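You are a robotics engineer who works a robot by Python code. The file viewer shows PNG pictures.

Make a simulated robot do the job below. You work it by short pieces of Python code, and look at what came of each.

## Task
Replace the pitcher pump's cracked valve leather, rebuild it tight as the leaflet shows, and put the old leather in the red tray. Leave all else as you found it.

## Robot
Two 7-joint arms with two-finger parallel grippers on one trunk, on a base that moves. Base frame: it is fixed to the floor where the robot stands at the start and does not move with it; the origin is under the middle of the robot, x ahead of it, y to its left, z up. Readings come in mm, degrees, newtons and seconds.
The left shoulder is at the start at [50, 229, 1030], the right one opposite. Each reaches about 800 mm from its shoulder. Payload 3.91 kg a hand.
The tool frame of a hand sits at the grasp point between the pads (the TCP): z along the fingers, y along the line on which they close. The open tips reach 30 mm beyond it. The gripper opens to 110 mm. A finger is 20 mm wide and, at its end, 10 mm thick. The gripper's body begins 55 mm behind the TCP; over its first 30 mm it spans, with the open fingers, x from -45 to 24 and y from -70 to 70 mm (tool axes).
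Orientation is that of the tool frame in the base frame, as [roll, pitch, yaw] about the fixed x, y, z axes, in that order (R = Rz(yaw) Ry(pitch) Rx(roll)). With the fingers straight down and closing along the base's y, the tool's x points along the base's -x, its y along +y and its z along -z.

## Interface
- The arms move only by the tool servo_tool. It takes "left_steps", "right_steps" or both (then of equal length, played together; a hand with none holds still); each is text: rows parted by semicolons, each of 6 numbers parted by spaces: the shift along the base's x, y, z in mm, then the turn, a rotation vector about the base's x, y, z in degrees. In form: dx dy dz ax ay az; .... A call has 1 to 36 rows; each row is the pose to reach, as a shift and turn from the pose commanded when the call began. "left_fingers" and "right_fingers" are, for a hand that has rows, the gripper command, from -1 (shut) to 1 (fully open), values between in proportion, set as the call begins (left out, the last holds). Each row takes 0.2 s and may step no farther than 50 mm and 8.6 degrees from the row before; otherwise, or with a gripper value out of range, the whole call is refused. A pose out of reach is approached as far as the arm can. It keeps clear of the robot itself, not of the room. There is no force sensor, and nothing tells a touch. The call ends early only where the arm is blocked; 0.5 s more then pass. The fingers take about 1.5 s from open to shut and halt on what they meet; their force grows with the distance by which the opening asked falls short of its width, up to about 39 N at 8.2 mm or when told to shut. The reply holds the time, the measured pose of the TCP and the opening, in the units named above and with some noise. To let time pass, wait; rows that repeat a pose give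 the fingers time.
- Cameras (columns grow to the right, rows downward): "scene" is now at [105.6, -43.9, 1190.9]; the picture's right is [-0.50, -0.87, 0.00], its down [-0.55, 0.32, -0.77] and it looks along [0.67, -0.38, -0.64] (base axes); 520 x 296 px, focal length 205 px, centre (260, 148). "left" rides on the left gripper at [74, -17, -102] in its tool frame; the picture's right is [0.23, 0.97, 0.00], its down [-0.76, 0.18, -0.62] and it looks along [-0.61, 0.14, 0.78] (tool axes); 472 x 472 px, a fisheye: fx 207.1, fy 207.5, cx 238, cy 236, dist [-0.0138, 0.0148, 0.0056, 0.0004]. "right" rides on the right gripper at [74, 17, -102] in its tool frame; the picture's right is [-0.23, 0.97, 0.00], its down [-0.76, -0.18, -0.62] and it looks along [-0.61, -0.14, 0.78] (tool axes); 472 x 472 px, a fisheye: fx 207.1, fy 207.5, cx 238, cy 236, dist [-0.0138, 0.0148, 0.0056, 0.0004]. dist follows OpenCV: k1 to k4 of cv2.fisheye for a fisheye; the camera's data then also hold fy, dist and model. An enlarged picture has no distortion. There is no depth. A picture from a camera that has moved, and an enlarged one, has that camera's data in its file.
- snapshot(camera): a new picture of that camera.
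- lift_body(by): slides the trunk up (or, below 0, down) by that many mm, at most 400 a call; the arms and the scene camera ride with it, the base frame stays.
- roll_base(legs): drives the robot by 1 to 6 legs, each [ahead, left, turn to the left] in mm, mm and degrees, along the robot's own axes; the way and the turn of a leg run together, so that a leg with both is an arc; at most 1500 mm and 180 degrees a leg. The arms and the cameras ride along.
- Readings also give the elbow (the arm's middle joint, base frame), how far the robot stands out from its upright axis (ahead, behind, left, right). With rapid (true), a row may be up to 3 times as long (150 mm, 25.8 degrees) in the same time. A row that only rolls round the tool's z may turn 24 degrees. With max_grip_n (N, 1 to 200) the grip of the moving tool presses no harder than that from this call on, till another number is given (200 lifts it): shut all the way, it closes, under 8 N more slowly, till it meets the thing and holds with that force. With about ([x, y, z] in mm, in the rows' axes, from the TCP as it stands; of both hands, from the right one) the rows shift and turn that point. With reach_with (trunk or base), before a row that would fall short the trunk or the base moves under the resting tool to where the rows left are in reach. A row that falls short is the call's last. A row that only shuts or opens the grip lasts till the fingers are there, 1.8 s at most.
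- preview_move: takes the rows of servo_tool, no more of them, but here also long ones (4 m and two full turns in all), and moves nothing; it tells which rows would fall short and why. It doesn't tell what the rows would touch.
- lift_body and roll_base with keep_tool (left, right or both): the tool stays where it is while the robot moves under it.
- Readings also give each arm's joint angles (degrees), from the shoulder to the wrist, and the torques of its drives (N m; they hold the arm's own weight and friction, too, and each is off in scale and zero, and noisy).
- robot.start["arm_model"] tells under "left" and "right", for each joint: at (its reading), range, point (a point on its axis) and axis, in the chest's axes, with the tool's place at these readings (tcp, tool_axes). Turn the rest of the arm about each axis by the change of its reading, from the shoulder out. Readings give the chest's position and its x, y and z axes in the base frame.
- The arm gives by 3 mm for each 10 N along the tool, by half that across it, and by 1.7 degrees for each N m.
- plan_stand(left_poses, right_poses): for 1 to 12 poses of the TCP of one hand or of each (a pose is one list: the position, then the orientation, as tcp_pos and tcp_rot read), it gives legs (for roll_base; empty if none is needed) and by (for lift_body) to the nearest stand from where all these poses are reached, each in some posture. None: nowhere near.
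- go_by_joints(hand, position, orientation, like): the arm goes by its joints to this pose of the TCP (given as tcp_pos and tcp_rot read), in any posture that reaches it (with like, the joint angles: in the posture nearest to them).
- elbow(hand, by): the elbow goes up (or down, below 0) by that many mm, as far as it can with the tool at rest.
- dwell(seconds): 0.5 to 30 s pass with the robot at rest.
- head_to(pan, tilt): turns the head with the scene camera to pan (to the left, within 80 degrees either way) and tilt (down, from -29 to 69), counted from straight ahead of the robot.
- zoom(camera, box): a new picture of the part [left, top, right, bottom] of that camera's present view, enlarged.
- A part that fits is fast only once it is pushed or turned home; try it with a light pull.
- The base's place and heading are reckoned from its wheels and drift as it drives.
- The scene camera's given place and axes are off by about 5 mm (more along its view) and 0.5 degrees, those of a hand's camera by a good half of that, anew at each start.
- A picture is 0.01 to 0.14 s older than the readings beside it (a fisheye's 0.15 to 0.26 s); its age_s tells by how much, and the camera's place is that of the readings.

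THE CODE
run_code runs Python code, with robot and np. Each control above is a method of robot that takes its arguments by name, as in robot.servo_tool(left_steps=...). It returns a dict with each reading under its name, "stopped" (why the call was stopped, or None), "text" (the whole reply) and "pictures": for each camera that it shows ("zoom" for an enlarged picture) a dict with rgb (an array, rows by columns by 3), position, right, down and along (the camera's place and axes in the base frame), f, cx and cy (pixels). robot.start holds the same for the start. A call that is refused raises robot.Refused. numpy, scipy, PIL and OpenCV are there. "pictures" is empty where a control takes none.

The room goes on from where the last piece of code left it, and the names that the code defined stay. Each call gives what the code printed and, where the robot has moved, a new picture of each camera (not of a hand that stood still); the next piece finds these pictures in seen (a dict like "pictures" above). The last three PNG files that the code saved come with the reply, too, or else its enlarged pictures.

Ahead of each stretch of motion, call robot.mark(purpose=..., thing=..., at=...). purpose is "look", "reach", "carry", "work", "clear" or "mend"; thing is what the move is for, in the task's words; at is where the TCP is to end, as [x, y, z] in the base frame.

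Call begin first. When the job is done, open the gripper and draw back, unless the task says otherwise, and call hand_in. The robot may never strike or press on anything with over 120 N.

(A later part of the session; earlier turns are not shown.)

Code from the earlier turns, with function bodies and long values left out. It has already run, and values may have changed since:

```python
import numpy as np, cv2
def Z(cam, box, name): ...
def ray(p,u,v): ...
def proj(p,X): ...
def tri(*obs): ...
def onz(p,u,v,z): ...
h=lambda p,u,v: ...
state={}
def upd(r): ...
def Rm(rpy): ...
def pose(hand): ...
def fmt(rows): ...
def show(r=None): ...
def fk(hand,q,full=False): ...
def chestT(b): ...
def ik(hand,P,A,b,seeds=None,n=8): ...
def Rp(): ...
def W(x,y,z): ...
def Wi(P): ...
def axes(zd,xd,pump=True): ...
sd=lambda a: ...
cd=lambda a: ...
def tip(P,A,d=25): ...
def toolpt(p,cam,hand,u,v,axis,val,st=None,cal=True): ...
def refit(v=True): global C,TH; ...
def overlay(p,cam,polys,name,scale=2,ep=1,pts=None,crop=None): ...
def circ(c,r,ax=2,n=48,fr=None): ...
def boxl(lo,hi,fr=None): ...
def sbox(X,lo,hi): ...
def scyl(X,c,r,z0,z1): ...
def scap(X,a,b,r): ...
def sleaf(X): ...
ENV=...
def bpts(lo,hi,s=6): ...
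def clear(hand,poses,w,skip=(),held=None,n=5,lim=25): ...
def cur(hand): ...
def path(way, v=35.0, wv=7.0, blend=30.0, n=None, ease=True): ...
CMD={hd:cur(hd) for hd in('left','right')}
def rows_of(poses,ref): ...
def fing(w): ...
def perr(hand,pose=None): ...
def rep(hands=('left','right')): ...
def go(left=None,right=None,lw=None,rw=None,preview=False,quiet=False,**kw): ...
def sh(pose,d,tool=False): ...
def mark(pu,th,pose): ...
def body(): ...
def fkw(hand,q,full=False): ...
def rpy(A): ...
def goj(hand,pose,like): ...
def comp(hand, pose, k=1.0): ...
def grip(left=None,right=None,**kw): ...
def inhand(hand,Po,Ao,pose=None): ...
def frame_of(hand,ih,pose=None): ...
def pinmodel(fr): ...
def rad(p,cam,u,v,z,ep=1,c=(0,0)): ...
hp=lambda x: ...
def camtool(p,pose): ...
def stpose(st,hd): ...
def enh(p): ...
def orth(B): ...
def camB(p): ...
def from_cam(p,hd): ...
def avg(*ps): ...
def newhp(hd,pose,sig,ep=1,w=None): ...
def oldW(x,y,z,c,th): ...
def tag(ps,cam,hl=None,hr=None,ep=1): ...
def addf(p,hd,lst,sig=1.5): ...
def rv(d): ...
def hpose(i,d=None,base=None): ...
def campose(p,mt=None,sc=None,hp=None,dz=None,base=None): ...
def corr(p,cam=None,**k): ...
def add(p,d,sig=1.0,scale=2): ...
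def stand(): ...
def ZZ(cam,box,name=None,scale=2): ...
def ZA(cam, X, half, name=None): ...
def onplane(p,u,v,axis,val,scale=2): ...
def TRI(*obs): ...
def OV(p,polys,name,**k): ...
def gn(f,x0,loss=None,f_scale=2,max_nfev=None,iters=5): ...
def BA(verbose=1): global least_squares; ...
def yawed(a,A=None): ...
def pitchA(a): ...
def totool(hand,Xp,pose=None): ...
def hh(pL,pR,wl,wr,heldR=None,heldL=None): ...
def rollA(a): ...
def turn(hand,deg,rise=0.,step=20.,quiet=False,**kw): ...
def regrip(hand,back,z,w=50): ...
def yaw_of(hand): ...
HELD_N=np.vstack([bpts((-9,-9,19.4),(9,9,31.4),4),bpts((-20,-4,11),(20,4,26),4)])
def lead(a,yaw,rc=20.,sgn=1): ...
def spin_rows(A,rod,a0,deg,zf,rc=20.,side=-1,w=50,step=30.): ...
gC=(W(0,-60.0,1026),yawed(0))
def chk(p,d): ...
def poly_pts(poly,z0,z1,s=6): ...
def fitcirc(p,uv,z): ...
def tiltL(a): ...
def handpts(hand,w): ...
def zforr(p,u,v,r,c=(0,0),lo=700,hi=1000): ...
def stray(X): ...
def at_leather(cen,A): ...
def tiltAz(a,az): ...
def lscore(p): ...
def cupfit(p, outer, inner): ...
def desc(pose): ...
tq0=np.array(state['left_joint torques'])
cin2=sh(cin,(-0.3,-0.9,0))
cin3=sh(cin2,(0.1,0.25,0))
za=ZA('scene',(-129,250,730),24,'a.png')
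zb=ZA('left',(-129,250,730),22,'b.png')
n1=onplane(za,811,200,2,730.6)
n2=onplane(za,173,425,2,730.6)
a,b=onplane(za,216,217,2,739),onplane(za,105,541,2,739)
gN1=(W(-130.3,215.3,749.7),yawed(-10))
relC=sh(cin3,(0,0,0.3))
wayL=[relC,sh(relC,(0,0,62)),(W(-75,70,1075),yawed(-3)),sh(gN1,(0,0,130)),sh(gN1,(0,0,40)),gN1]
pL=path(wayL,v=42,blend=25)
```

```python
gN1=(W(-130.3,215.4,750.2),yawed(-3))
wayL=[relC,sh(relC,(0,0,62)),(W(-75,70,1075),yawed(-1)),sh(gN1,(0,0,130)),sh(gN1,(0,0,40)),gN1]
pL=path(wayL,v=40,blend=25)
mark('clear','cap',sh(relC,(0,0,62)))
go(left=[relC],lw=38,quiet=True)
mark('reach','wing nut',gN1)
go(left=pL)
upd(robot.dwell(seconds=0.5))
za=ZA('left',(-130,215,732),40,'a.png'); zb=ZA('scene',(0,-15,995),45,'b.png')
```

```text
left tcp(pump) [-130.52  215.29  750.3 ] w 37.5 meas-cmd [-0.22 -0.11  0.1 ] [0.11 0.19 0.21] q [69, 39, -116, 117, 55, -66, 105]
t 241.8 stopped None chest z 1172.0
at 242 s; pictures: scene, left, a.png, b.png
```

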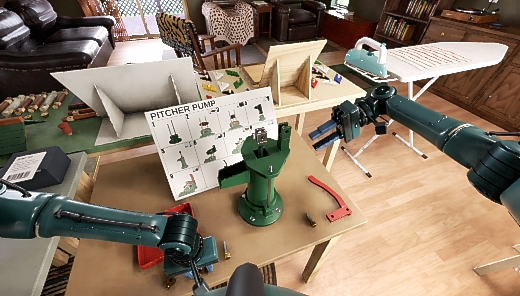

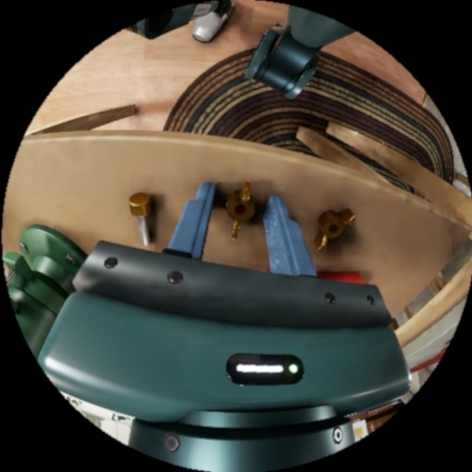

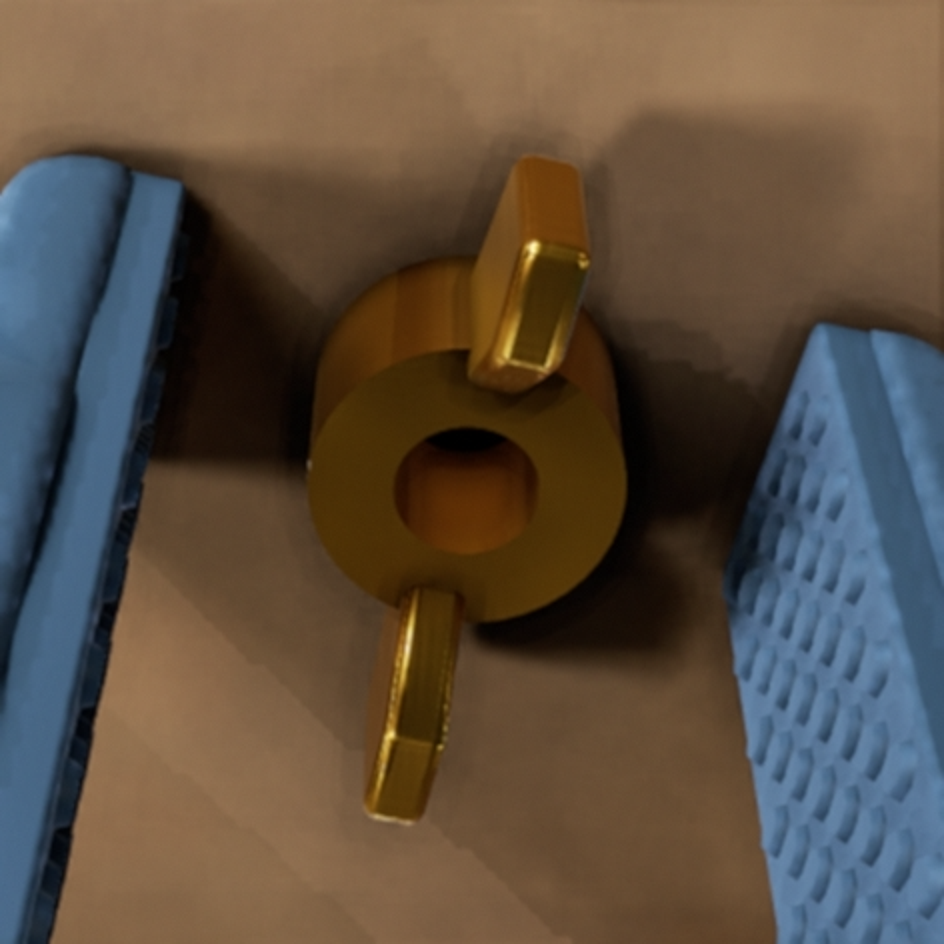

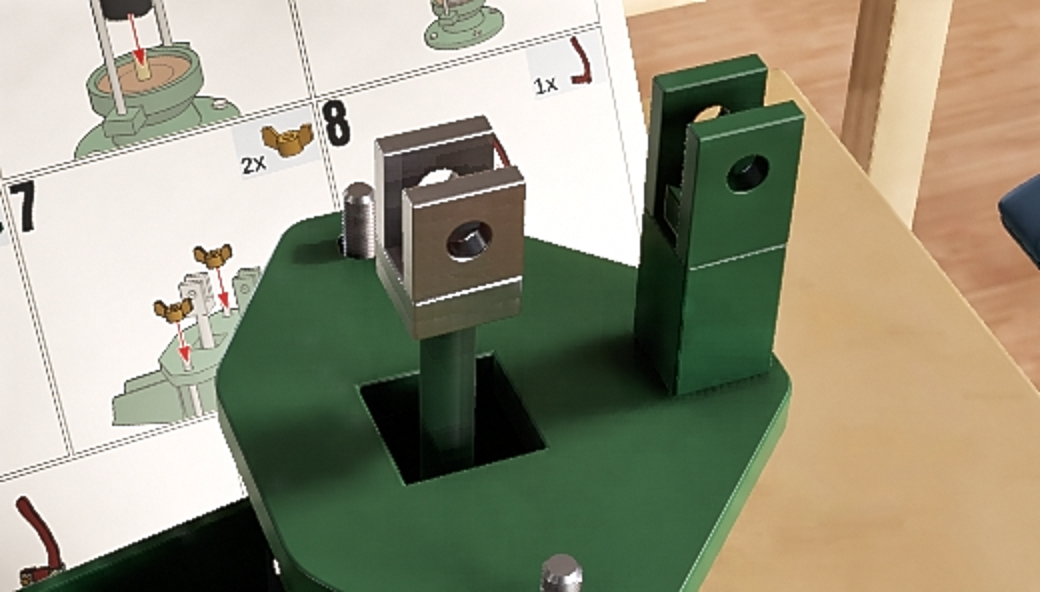

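```python
def intool(p,u,v,val,axis=2):
    cam=p['cam']; q=campose(p,hp=(np.zeros(3),np.eye(3))); o,d=ray(q,(u+.5)/2-.5,(v+.5)/2-.5)
    return o+d*(val-o[axis])/d[axis]
def toolcirc(p,uv,z):
    X=np.array([intool(p,u,v,z)[:2] for u,v in uv]); A=np.c_[2*X,np.ones(len(X))]; c=np.linalg.lstsq(A,(X**2).sum(1),rcond=None)[0]
    r=np.sqrt(c[2]+c[0]**2+c[1]**2); return c[:2].round(2),round(r,2),round(float(np.std(np.hypot(*(X-c[:2]).T))),2)
hole=[(395,492),(415,447),(467,427),(518,446),(539,490),(517,537),(466,556),(414,537)]
hub=[(308,485),(345,402),(430,355),(590,405),(627,487),(585,580),(500,620),(350,580)]
for zt in (19,19.6,20.5): print(zt,toolcirc(za,hole,zt),toolcirc(za,hub,zt))
print('post hole',onplane(zb,747,174,0,-11.3),'clevis hole',onplane(zb,468,241,0,-11.3))
```

```text
19 (array([-0.8, -0.2]), np.float64(4.43), 0.07) (array([-0.8, -0.1]), np.float64(9.54), 0.08)
19.6 (array([-1.1, -0.1]), np.float64(4.46), 0.07) (array([-1.2, -0.1]), np.float64(9.59), 0.08)
20.5 (array([-1.7,  0. ]), np.float64(4.49), 0.07) (array([-1.7,  0.1]), np.float64(9.66), 0.08)
post hole [ -11.3  -59.9 1025.5] clevis hole [ -11.3    1.1 1025.2]
at 242 s; pictures: none, as the robot has not moved
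```

```python
gN1c=sh(gN1,(-0.8,0,-0.0),tool=True)
go(left=[gN1c],lw=0)
del ENV['nut1']
rodN=(-62.1,0.0); rodF=(61.9,0.6)
hovN=(W(*rodN,1018.5),yawed(62))
wayL=[gN1c,sh(gN1c,(0,0,70)),(W(-100,110,1010),yawed(35)),sh(hovN,(-8,25,22)),hovN]
print(clear('left',path(wayL,v=4,wv=1,blend=25,ease=False),19,held=HELD_N,lim=30,n=8))
pL=path(wayL,v=38,wv=7.5,blend=25); go(left=pL,preview=True); print(hh(pL,[CMD['right']],19,40))
za=ZA('left',(-130,215,732),40,'a.png')
```

```text
left tcp(pump) [-130.25  215.53  750.8 ] w 17.9 meas-cmd [-0.75  0.17  0.6 ] [0.01 0.2  0.21] q [69, 39, -116, 117, 55, -66, 105]
t 243.1 stopped None chest z 1172.0
[('held/table', 4.2, 0), ('finger/table', 5.6, 0), ('held/rods', 6.1, 108), ('finger/rods', 9.2, 108), ('held/cap', 21.1, 108), ('finger/cap', 22.5, 108), ('finger/clevis', 22.5, 108), ('finger/nut2', 28.6, 0)]
15 rows: every row is in reach
(np.float64(123.6), 14)
at 243 s; pictures: scene, left, a.png
```

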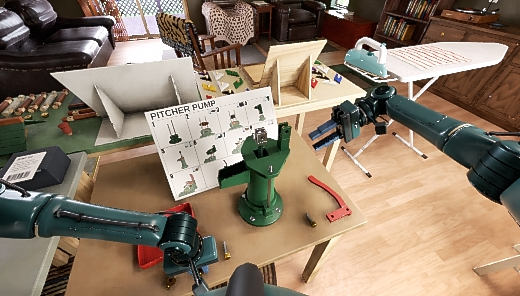

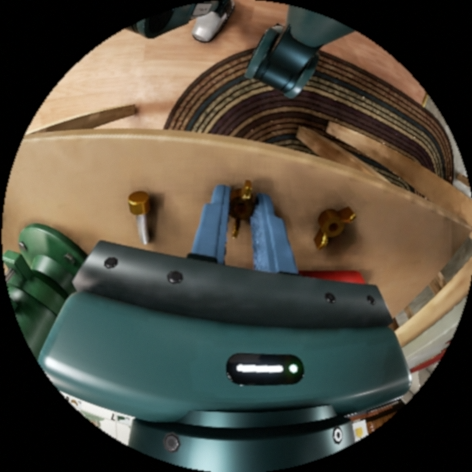

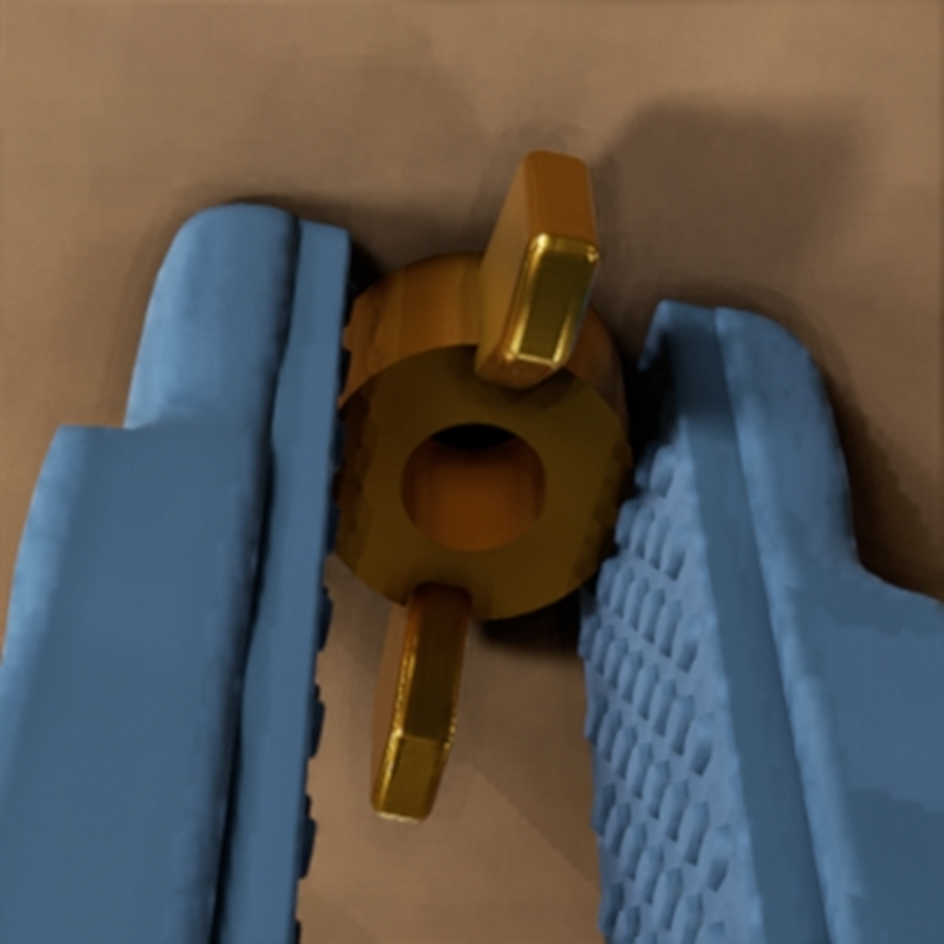

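```python
print(toolcirc(za,[(402,488),(422,443),(474,423),(525,442),(546,486),(524,533),(473,552),(421,533)],19.6))
mark('carry','wing nut',(W(*rodN,1002.6),None))
go(left=pL)
upd(robot.dwell(seconds=0.5))
za=ZA('left',(*rodN,990),30,'a.png'); zb=ZA('scene',(*rodN,988),16,'b.png'); zc=ZA('right',(*rodN,985),24,'c.png')
```

```text
(array([0. , 0.1]), np.float64(4.42), 0.06)
left tcp(pump) [ -62.71    0.5  1018.3 ] w 17.6 meas-cmd [-0.61  0.5  -0.2 ] [ 0.09 -0.05  0.01] q [97, 8, -91, 88, 97, -90, 160]
t 246.5 stopped None chest z 1168.6
at 247 s; pictures: scene, left, a.png, b.png, c.png
```

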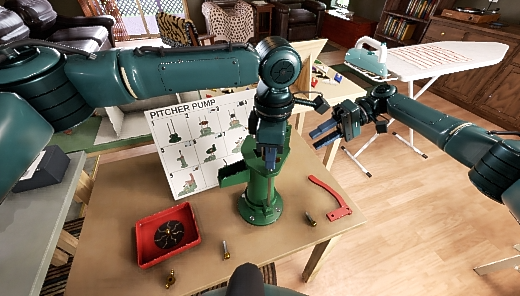

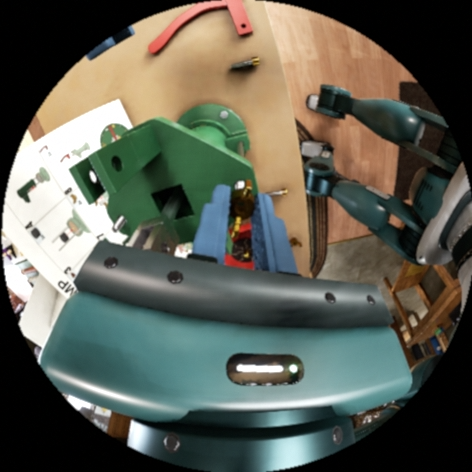

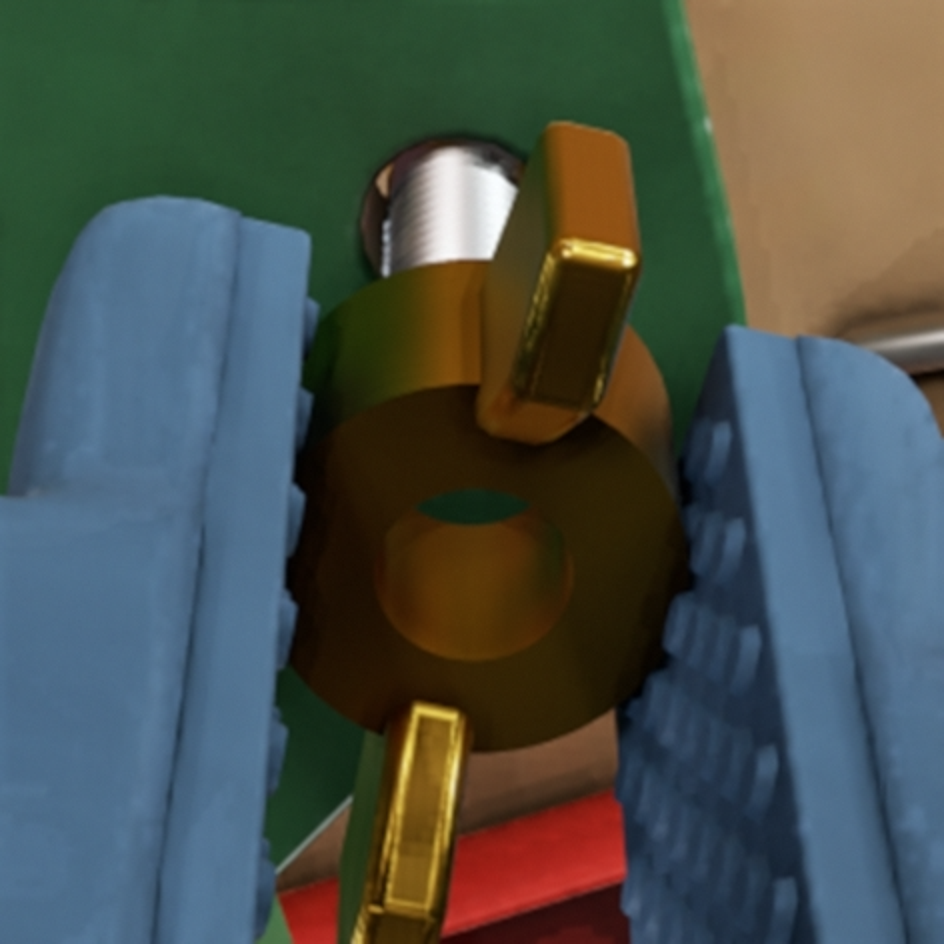

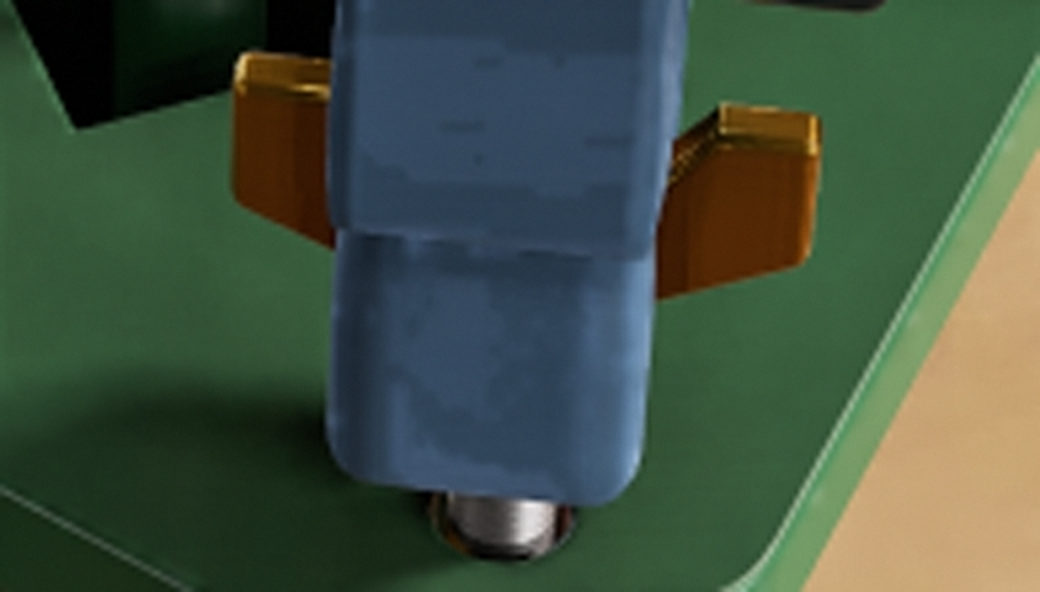

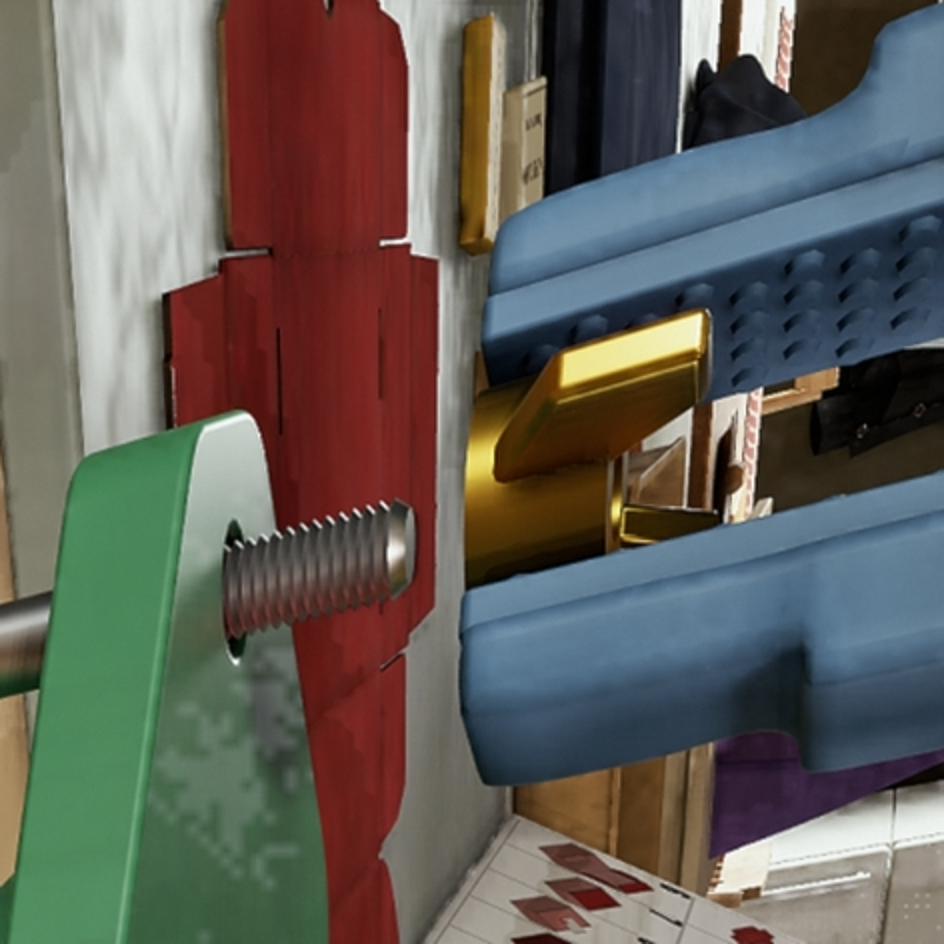

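```python
print('nut (left cam)',onplane(za,474,574,2,998.9),'cap hole (left cam)',fitcirc(za,[(362,225),(372,180),(410,145),(455,135),(500,143),(525,158),(372,265)],966))
print('rod edges left cam',onplane(za,385,250,2,971.0),onplane(za,517,185,2,968.5))
a=onplane(zb,241,60,2,1007.2); b=onplane(zb,816,114,2,1007.2); print('wings scene',a,b,(a+b)/2)
print('cap hole scene',fitcirc(zb,[(430,512),(445,545),(500,561),(555,548),(576,515)],966), 'rod',onplane(zb,502,512,2,966))
print('right: rod top',onplane(zc,402,548,1,0),'rod base',onplane(zc,233,591,1,0),'hub top edge',onplane(zc,478,392,1,0))
polys=[circ((*rodN,z),r) for z,r in[(981.9,2.8),(980.6,4),(966,4),(986.9,9.5),(998.9,9.5),(998.9,4.4)]]
OV(za,polys,'a.png'); OV(zb,polys,'b.png'); OV(zc,polys,'c.png')
```

```text
nut (left cam) [-62.2  -0.2 998.9] cap hole (left cam) (array([-62. ,  -1.9]), np.float64(5.08), 0.05)
rod edges left cam [-58.6  -3.7 971. ] [-65.8  -4.4 968.5]
wings scene [ -52.    16.7 1007.2] [ -70.1  -18.1 1007.2] [ -61.    -0.7 1007.2]
cap hole scene (array([-62.8,   0.2]), np.float64(5.34), 0.15) rod [-63.3   0.4 966. ]
right: rod top [-61.8   0.  982.6] rod base [-61.8   0.  966.5] hub top edge [-71.8   0.  989.3]
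at 247 s; pictures: a.png, b.png, c.png
```

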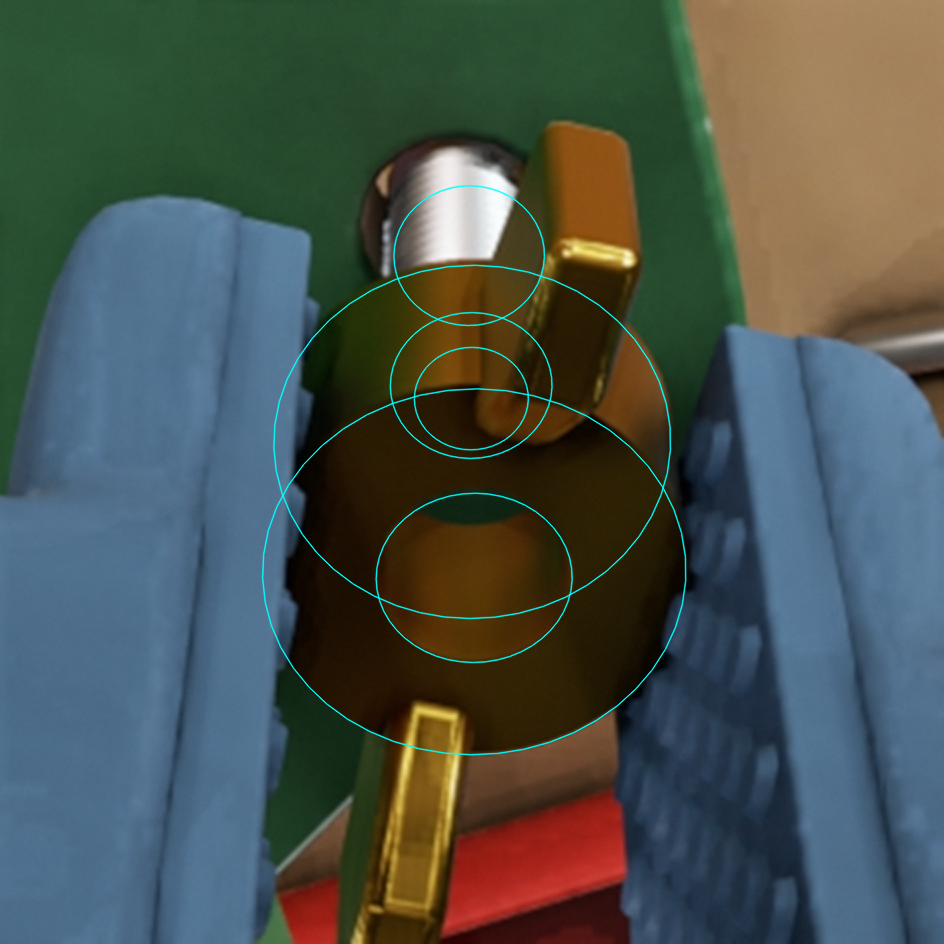

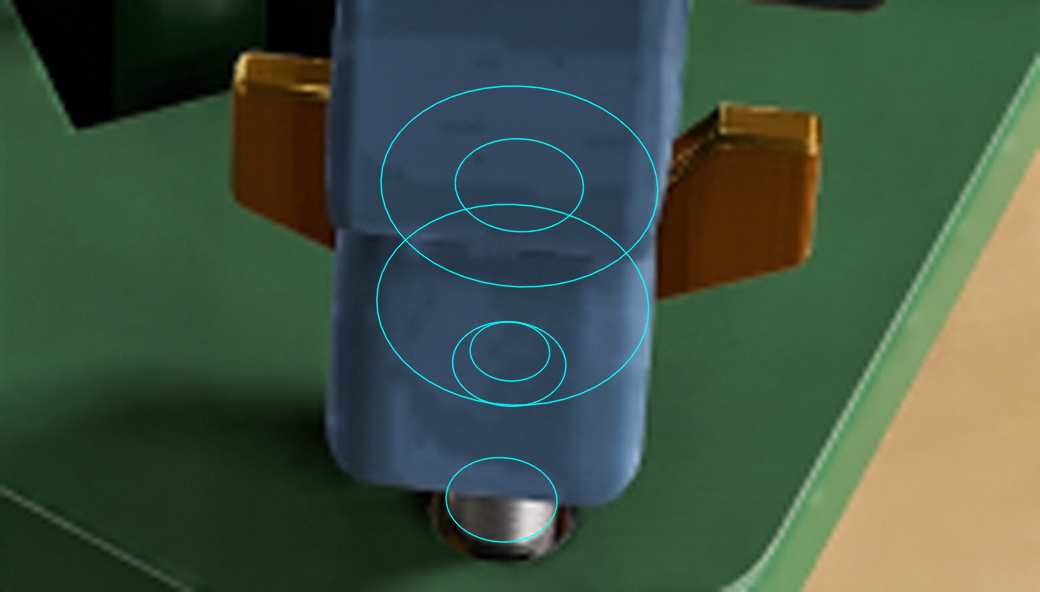

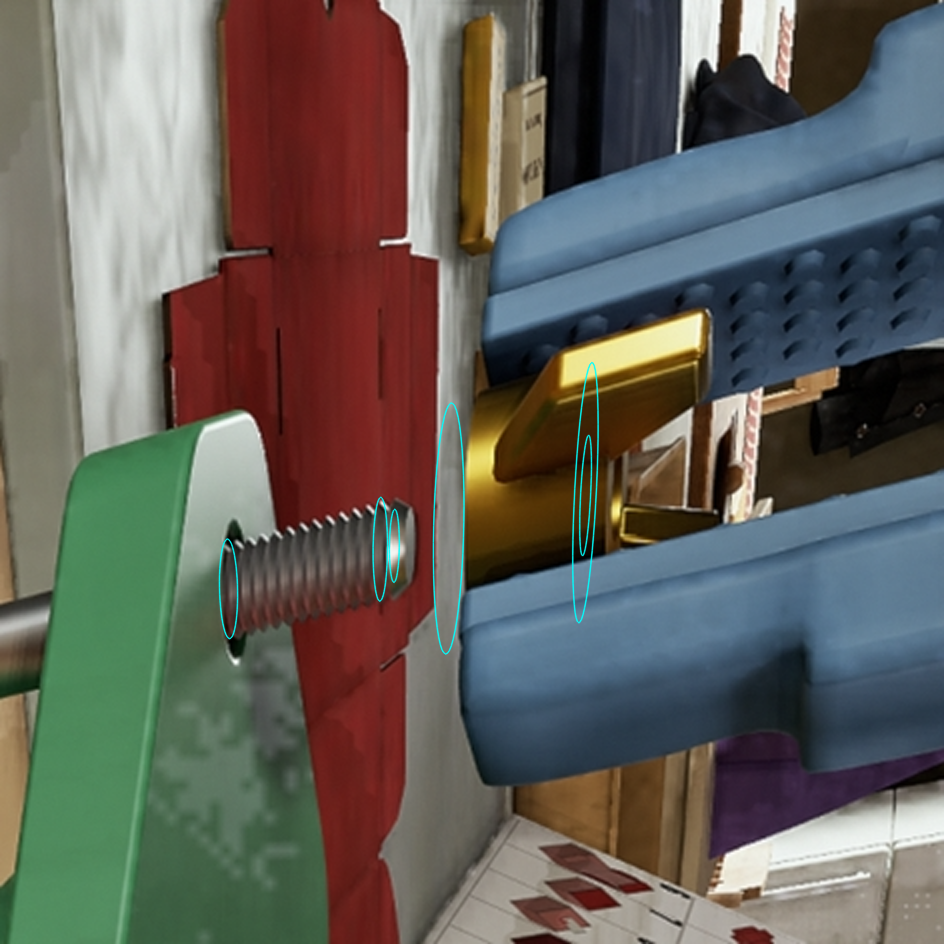

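```python
def atN(xy,z,yaw): return (W(xy[0],xy[1],z),yawed(yaw))
cN=(-61.6,-0.4)
tq0=np.array(state['left_joint torques']); e0=perr('left')[0]
go(left=[atN(cN,z,62) for z in (1017.5,1015,1012,1009,1006.5)])
print(np.round(np.array(state['left_joint torques'])-tq0,2))
if perr('left')[0][2]<1.8:
    go(left=[atN(cN,z,62) for z in (1004,1001.5,999.8)])
    print(np.round(np.array(state['left_joint torques'])-tq0,2))
upd(robot.dwell(seconds=0.5))
za=ZA('left',(*rodN,980),30,'a.png'); zc=ZA('right',(*rodN,975),20,'c.png')
```

```text
left tcp(pump) [ -61.86    0.11 1007.7 ] w 17.6 meas-cmd [-0.26  0.51  1.2 ] [-0.05 -0.09  0.01] q [96, 8, -92, 88, 95, -89, 160]
t 248.3 stopped None chest z 1168.6
[-0.2 -1.7  0.3 -0.2  0.   0.  -0.1]
left tcp(pump) [ -61.56   -0.66 1001.5 ] w 17.6 meas-cmd [ 0.04 -0.26  1.7 ] [ 0.09 -0.05  0.01] q [95, 8, -92, 88, 95, -89, 160]
t 249.0 stopped None chest z 1168.7
[-1.6 -1.2 -0.5  0.7  0.1  0.4 -0.1]
at 250 s; pictures: scene, left, a.png, c.png
```

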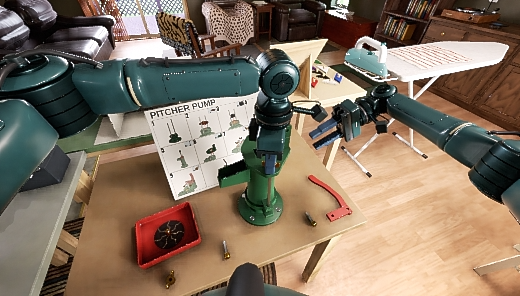

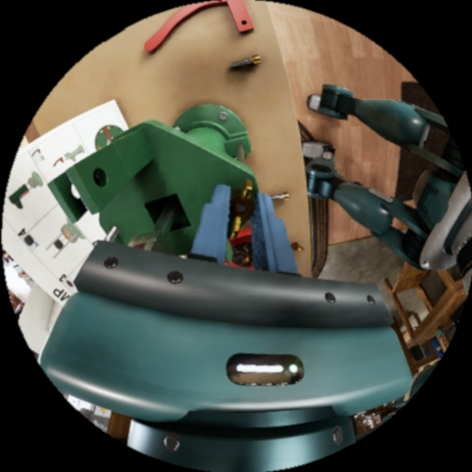

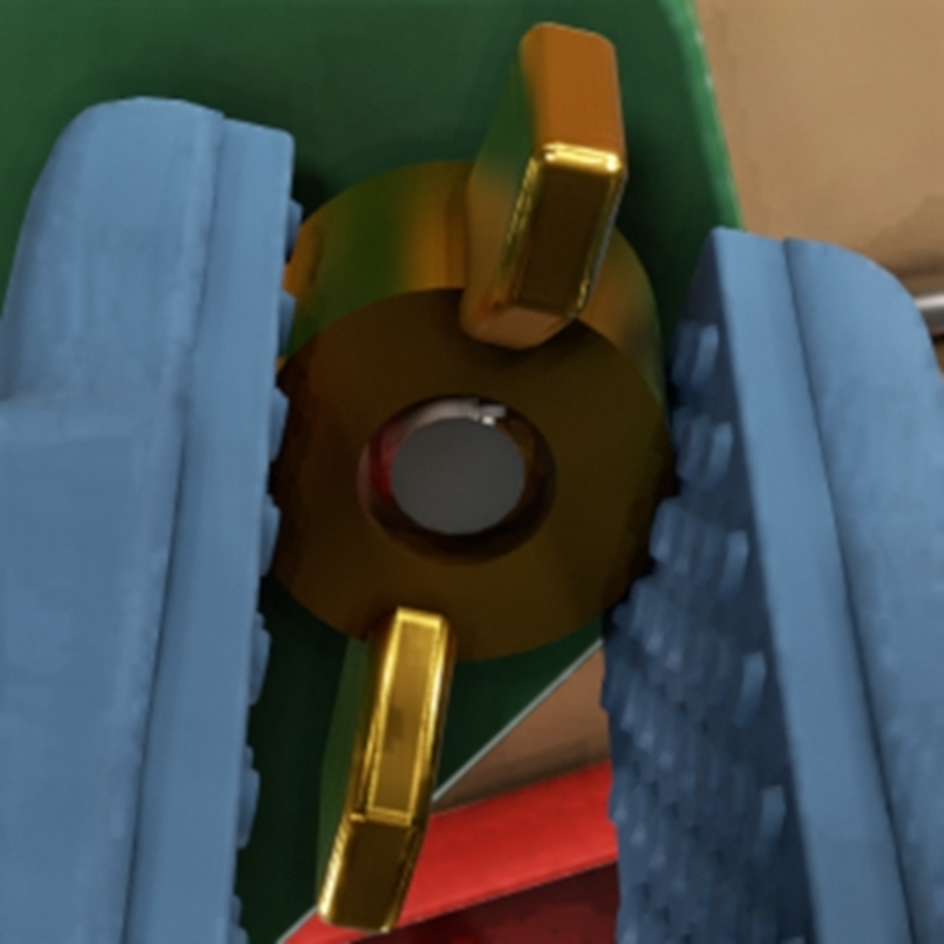

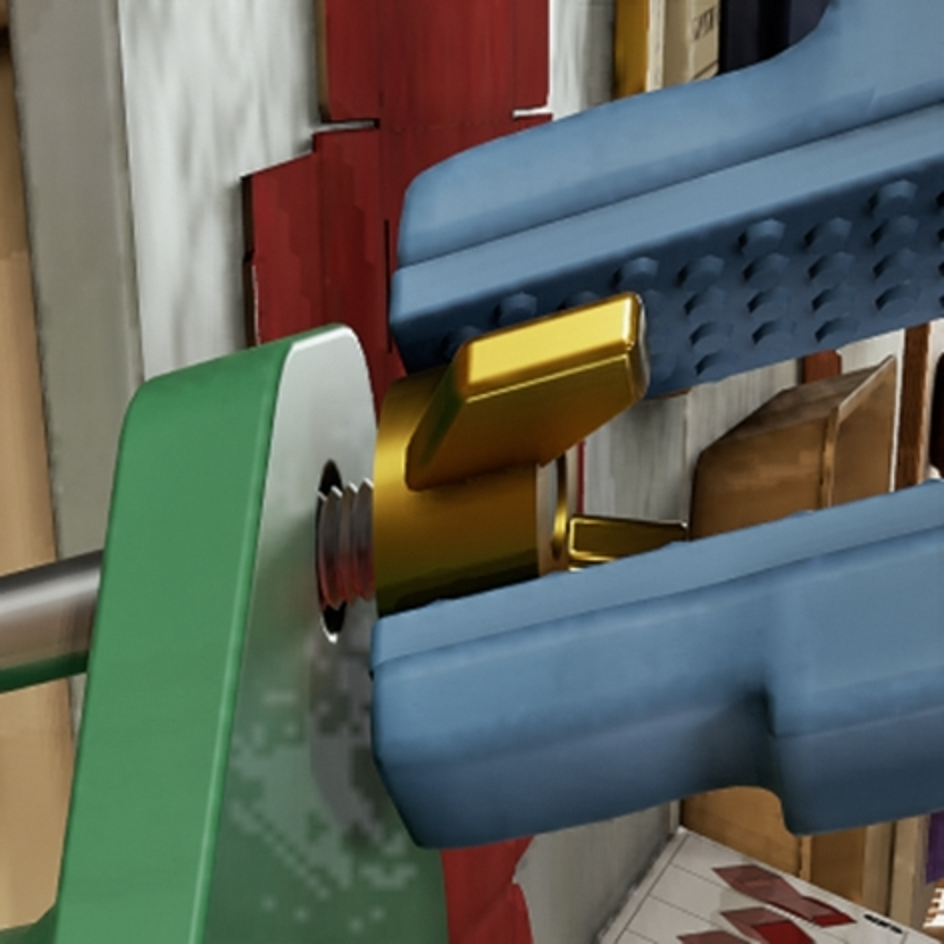

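```python
print('hub top over cap',onplane(zc,560,510,1,0)[2]-onplane(zc,331,550,1,0)[2], 'nut in tool',intool(za,457,478,18.4))
def screw(deg,rise,ecc=(0,0),step=21.,quiet=False,hand='left'):
    n=int(np.ceil(abs(deg)/step))+1
    sp=np.ones(n); sp[0]=sp[-1]=.5; s=np.cumsum(sp)/sp.sum()
    P,A=CMD[hand]; e=A@np.array([ecc[0],ecc[1],0.]); rows=[]
    for t in s:
        d=e-rv([0,0,deg*t])@e; rows.append([d[0],d[1],rise*t,0,0,deg*t])
    r=upd(robot.servo_tool(**{hand+'_steps':fmt(rows)}))
    CMD[hand]=(P+np.array(rows[-1][:3]),rv([0,0,deg])@A)
    if r['stopped']: print(r['text'])
    if not quiet: rep([hand]); print('tq',state[hand+'_joint torques'])
mark('work','wing nut',CMD['left'])
screw(-312,-1.4,ecc=(0.55,0))
upd(robot.dwell(seconds=0.5))
za=ZA('left',(*rodN,980),30,'a.png'); zc=ZA('right',(*rodN,975),20,'c.png')
```

```text
hub top over cap 17.45640382534293 nut in tool [ 1.  -0.3 18.4]
left tcp(pump) [-62.48  -0.57 999.6 ] w 17.6 meas-cmd [-0.43 -0.21  1.2 ] [ 0.22 -0.03  0.01] q [91, 8, -88, 88, 91, -92, -152]
t 253.1 stopped None chest z 1171.7
tq [12.31, -1.67, 5.3, -0.32, 0.07, 0.07, 0.0]
at 254 s; pictures: scene, left, a.png, c.png
```

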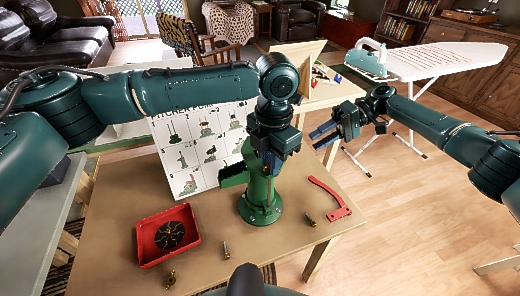

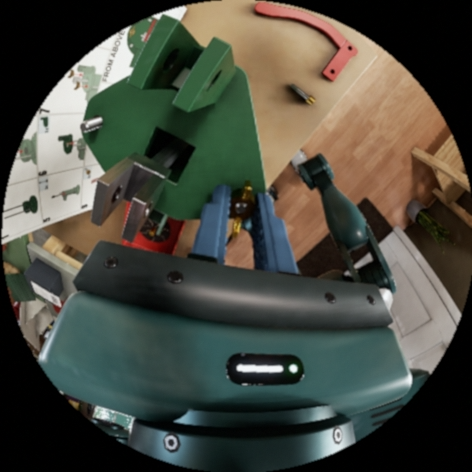

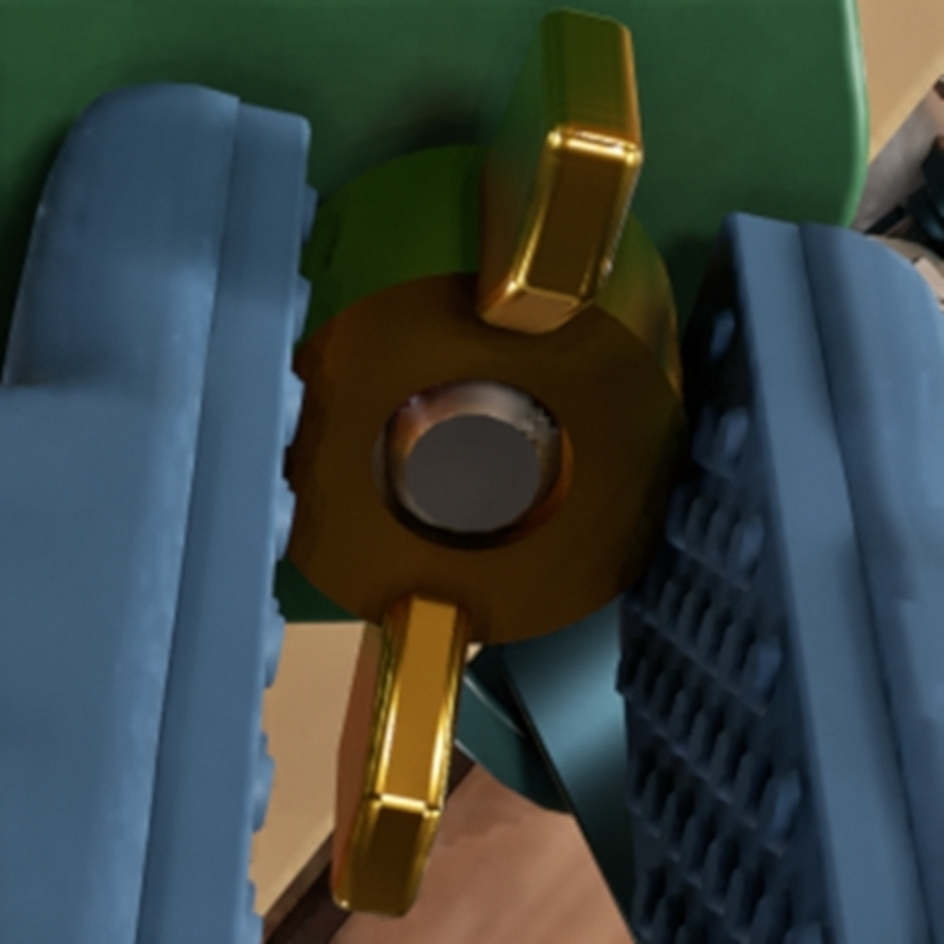

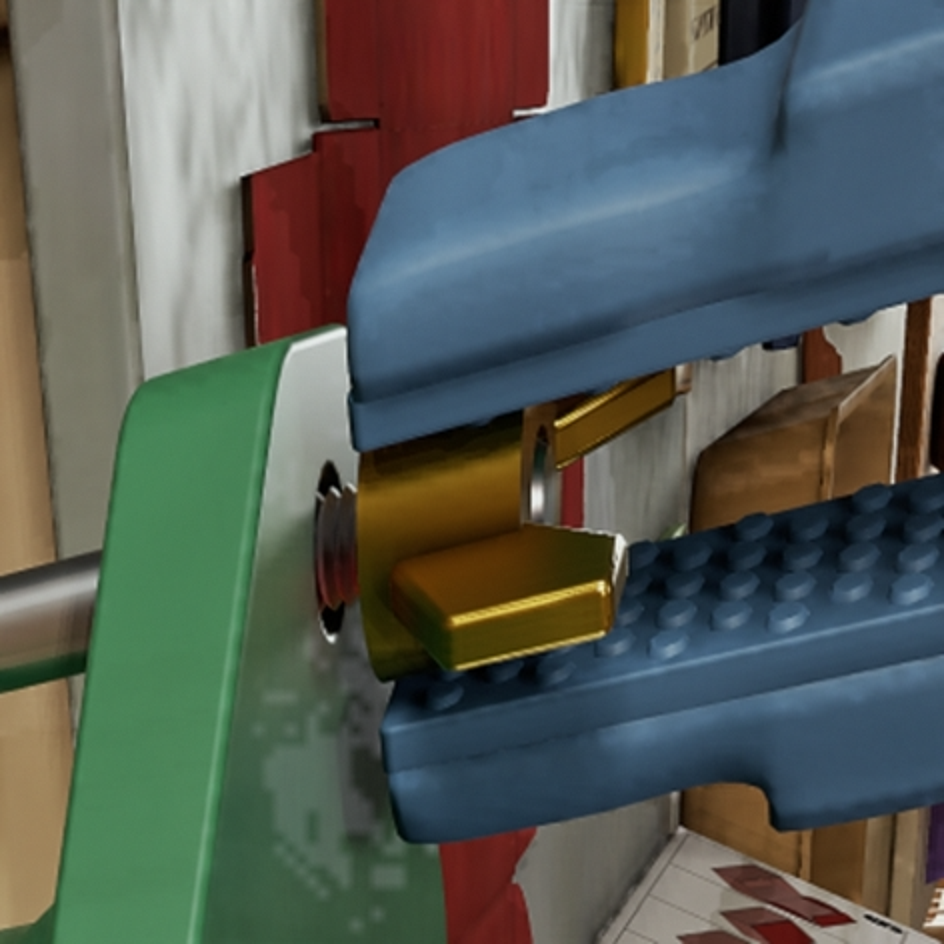

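```python
zc=ZA('right',(*rodN,972),12,'c.png')
print(desc(CMD['left']))
```

```text
P [-62.   -0.4 998.4]  x [ 0.3 -0.9  0. ] y [-0.9 -0.3  0. ] z [ 0.  0. -1.]
at 254 s; pictures: c.png
```

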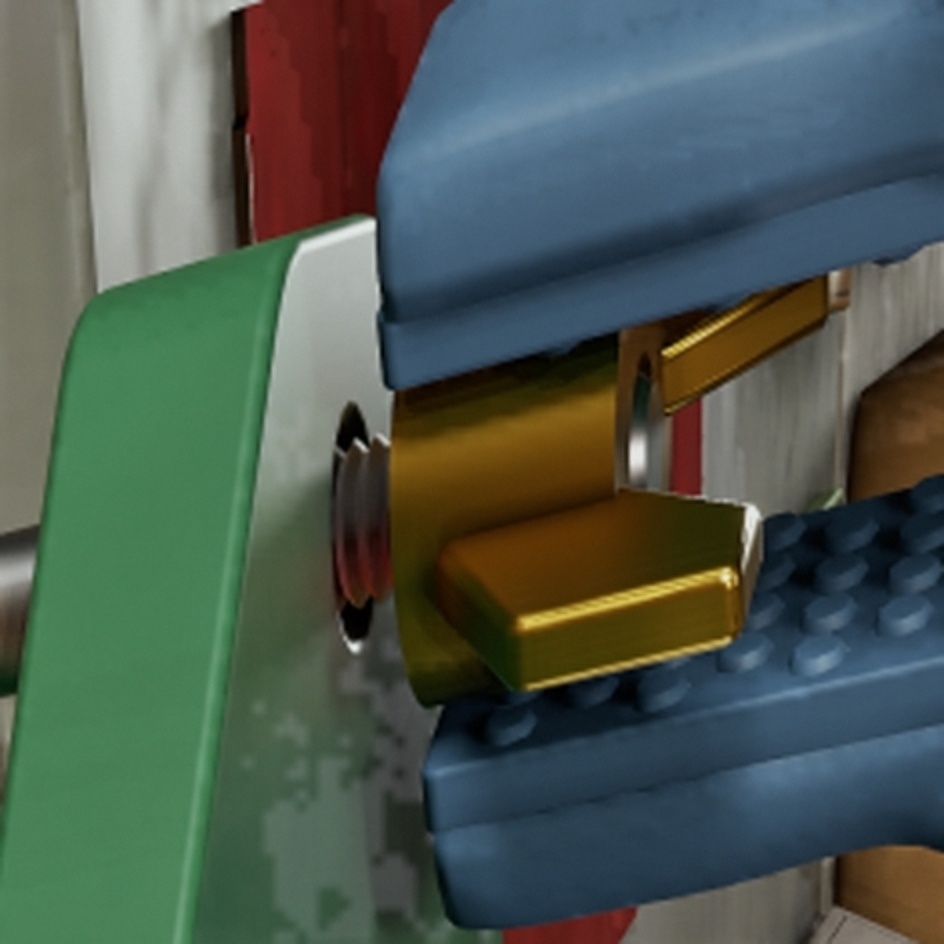

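```python
def zfit(p,uv,c,r):
    # height of a level circle (centre c, radius r) from pixels on its near side
    out=[]
    for u,v in uv:
        o,d=ray(campose(p),(u+.5)/2-.5,(v+.5)/2-.5); o=Wi(o); d=Rp().T@d
        a=d[:2]@d[:2]; b=2*d[:2]@(o[:2]-c); cc=(o[:2]-c)@(o[:2]-c)-r*r; D=b*b-4*a*cc
        t=(-b-np.sqrt(max(D,0)))/(2*a); out.append(o[2]+t*d[2])
    return np.round(out,2)
c=np.array([-61.8,0])
print('cap hole',zfit(zc,[(331,500),(331,540),(334,590)],c,5.4),onplane(zc,353,402,1,0),onplane(zc,355,653,1,0))
print('hub bottom',zfit(zc,[(390,450),(389,500),(391,550),(396,610)],c,9.5))
print('hub top',zfit(zc,[(617,380),(615,430),(615,480)],c,9.5))
A=CMD['left'][1]
print(lead(110,110,sgn=-1), lead(-70,110,sgn=-1))
```

```text
cap hole [966.5 966.4 966.3] [-67.4   0.  966.8] [-55.7   0.  966.3]
hub bottom [970.6 970.6 970.6 970.6]
hub top [982.7 982.7 982.7]
73.130102354156 -106.86989764584402
at 254 s; pictures: none, as the robot has not moved
```

```python
from scipy.optimize import brentq
def plan_spin(rod,yaw,a0,wing0,S,top0,side=-1):
    A=CMD['left'][1]
    tgt=wing0-S
    ae=brentq(lambda a:lead(a,yaw,sgn=-1)-tgt,tgt+5,tgt+70)
    d0=lead(a0,yaw,sgn=-1)-wing0
    zf=lambda d:top0+1.9-1.25*max(0,-d-d0)/360
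    s0,rows=spin_rows(A,rod,a0,ae-a0,zf,side=side)
    return s0,rows,ae
rodNc=(-62.0,-0.2)
s0,rows,ae=plan_spin(rodNc,110,20,-70,1060,981.6)
P0=CMD['left']; up=(W(*rodNc,Wi(s0[0])[2]),P0[1])
pre=[(P0[0]*0.6+up[0]*0.4,P0[1]),up,s0]
post=[(rows[-1][0]*0.4+0.6*W(*rodNc,Wi(rows[-1][0])[2]),P0[1]),(W(*rodNc,Wi(rows[-1][0])[2]),P0[1])]
print(ae,len(rows),desc(s0),desc(rows[-1]))
print(clear('left',pre+rows+post,50,lim=20,n=6), hh(rows,[CMD['right']],50,40))
go(left=(pre+rows)[:36],preview=True)
```

```text
-1098.0080250939352 39 P [ -71.4   -3.6 1013.5]  x [ 0.3 -0.9  0. ] y [-0.9 -0.3  0. ] z [ 0.  0. -1.] P [ -71.2  -16.6 1009.8]  x [ 0.3 -0.9  0. ] y [-0.9 -0.3  0. ] z [ 0.  0. -1.]
[('finger/rods', 4.5, 23), ('finger/clevis', 7.6, 1), ('finger/cap', 8.4, 0)] (np.float64(98.8), 27)
36 rows: every row is in reach
at 254 s; pictures: scene
```

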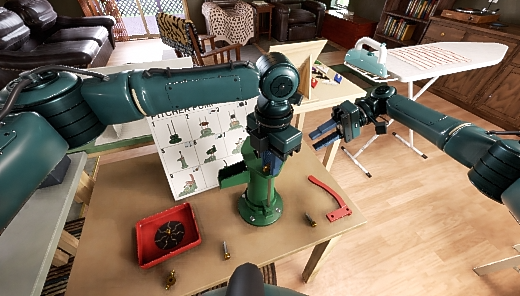

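```python
go(left=[CMD['left']],lw=50,quiet=True)
allr=pre+rows+post
go(left=allr[:22],quiet=True)
go(left=allr[22:])
upd(robot.dwell(seconds=0.5))
za=ZA('left',(*rodN,980),45,'a.png'); zc=ZA('right',(*rodN,972),12,'c.png')
```

```text
left tcp(pump) [ -63.08   -0.55 1010.1 ] w 49.6 meas-cmd [-1.08 -0.35  0.31] [-0.22  0.03  0.11] q [92, 8, -88, 88, 92, -93, -151]
t 263.9 stopped None chest z 1170.7
at 264 s; pictures: scene, left, a.png, c.png
```

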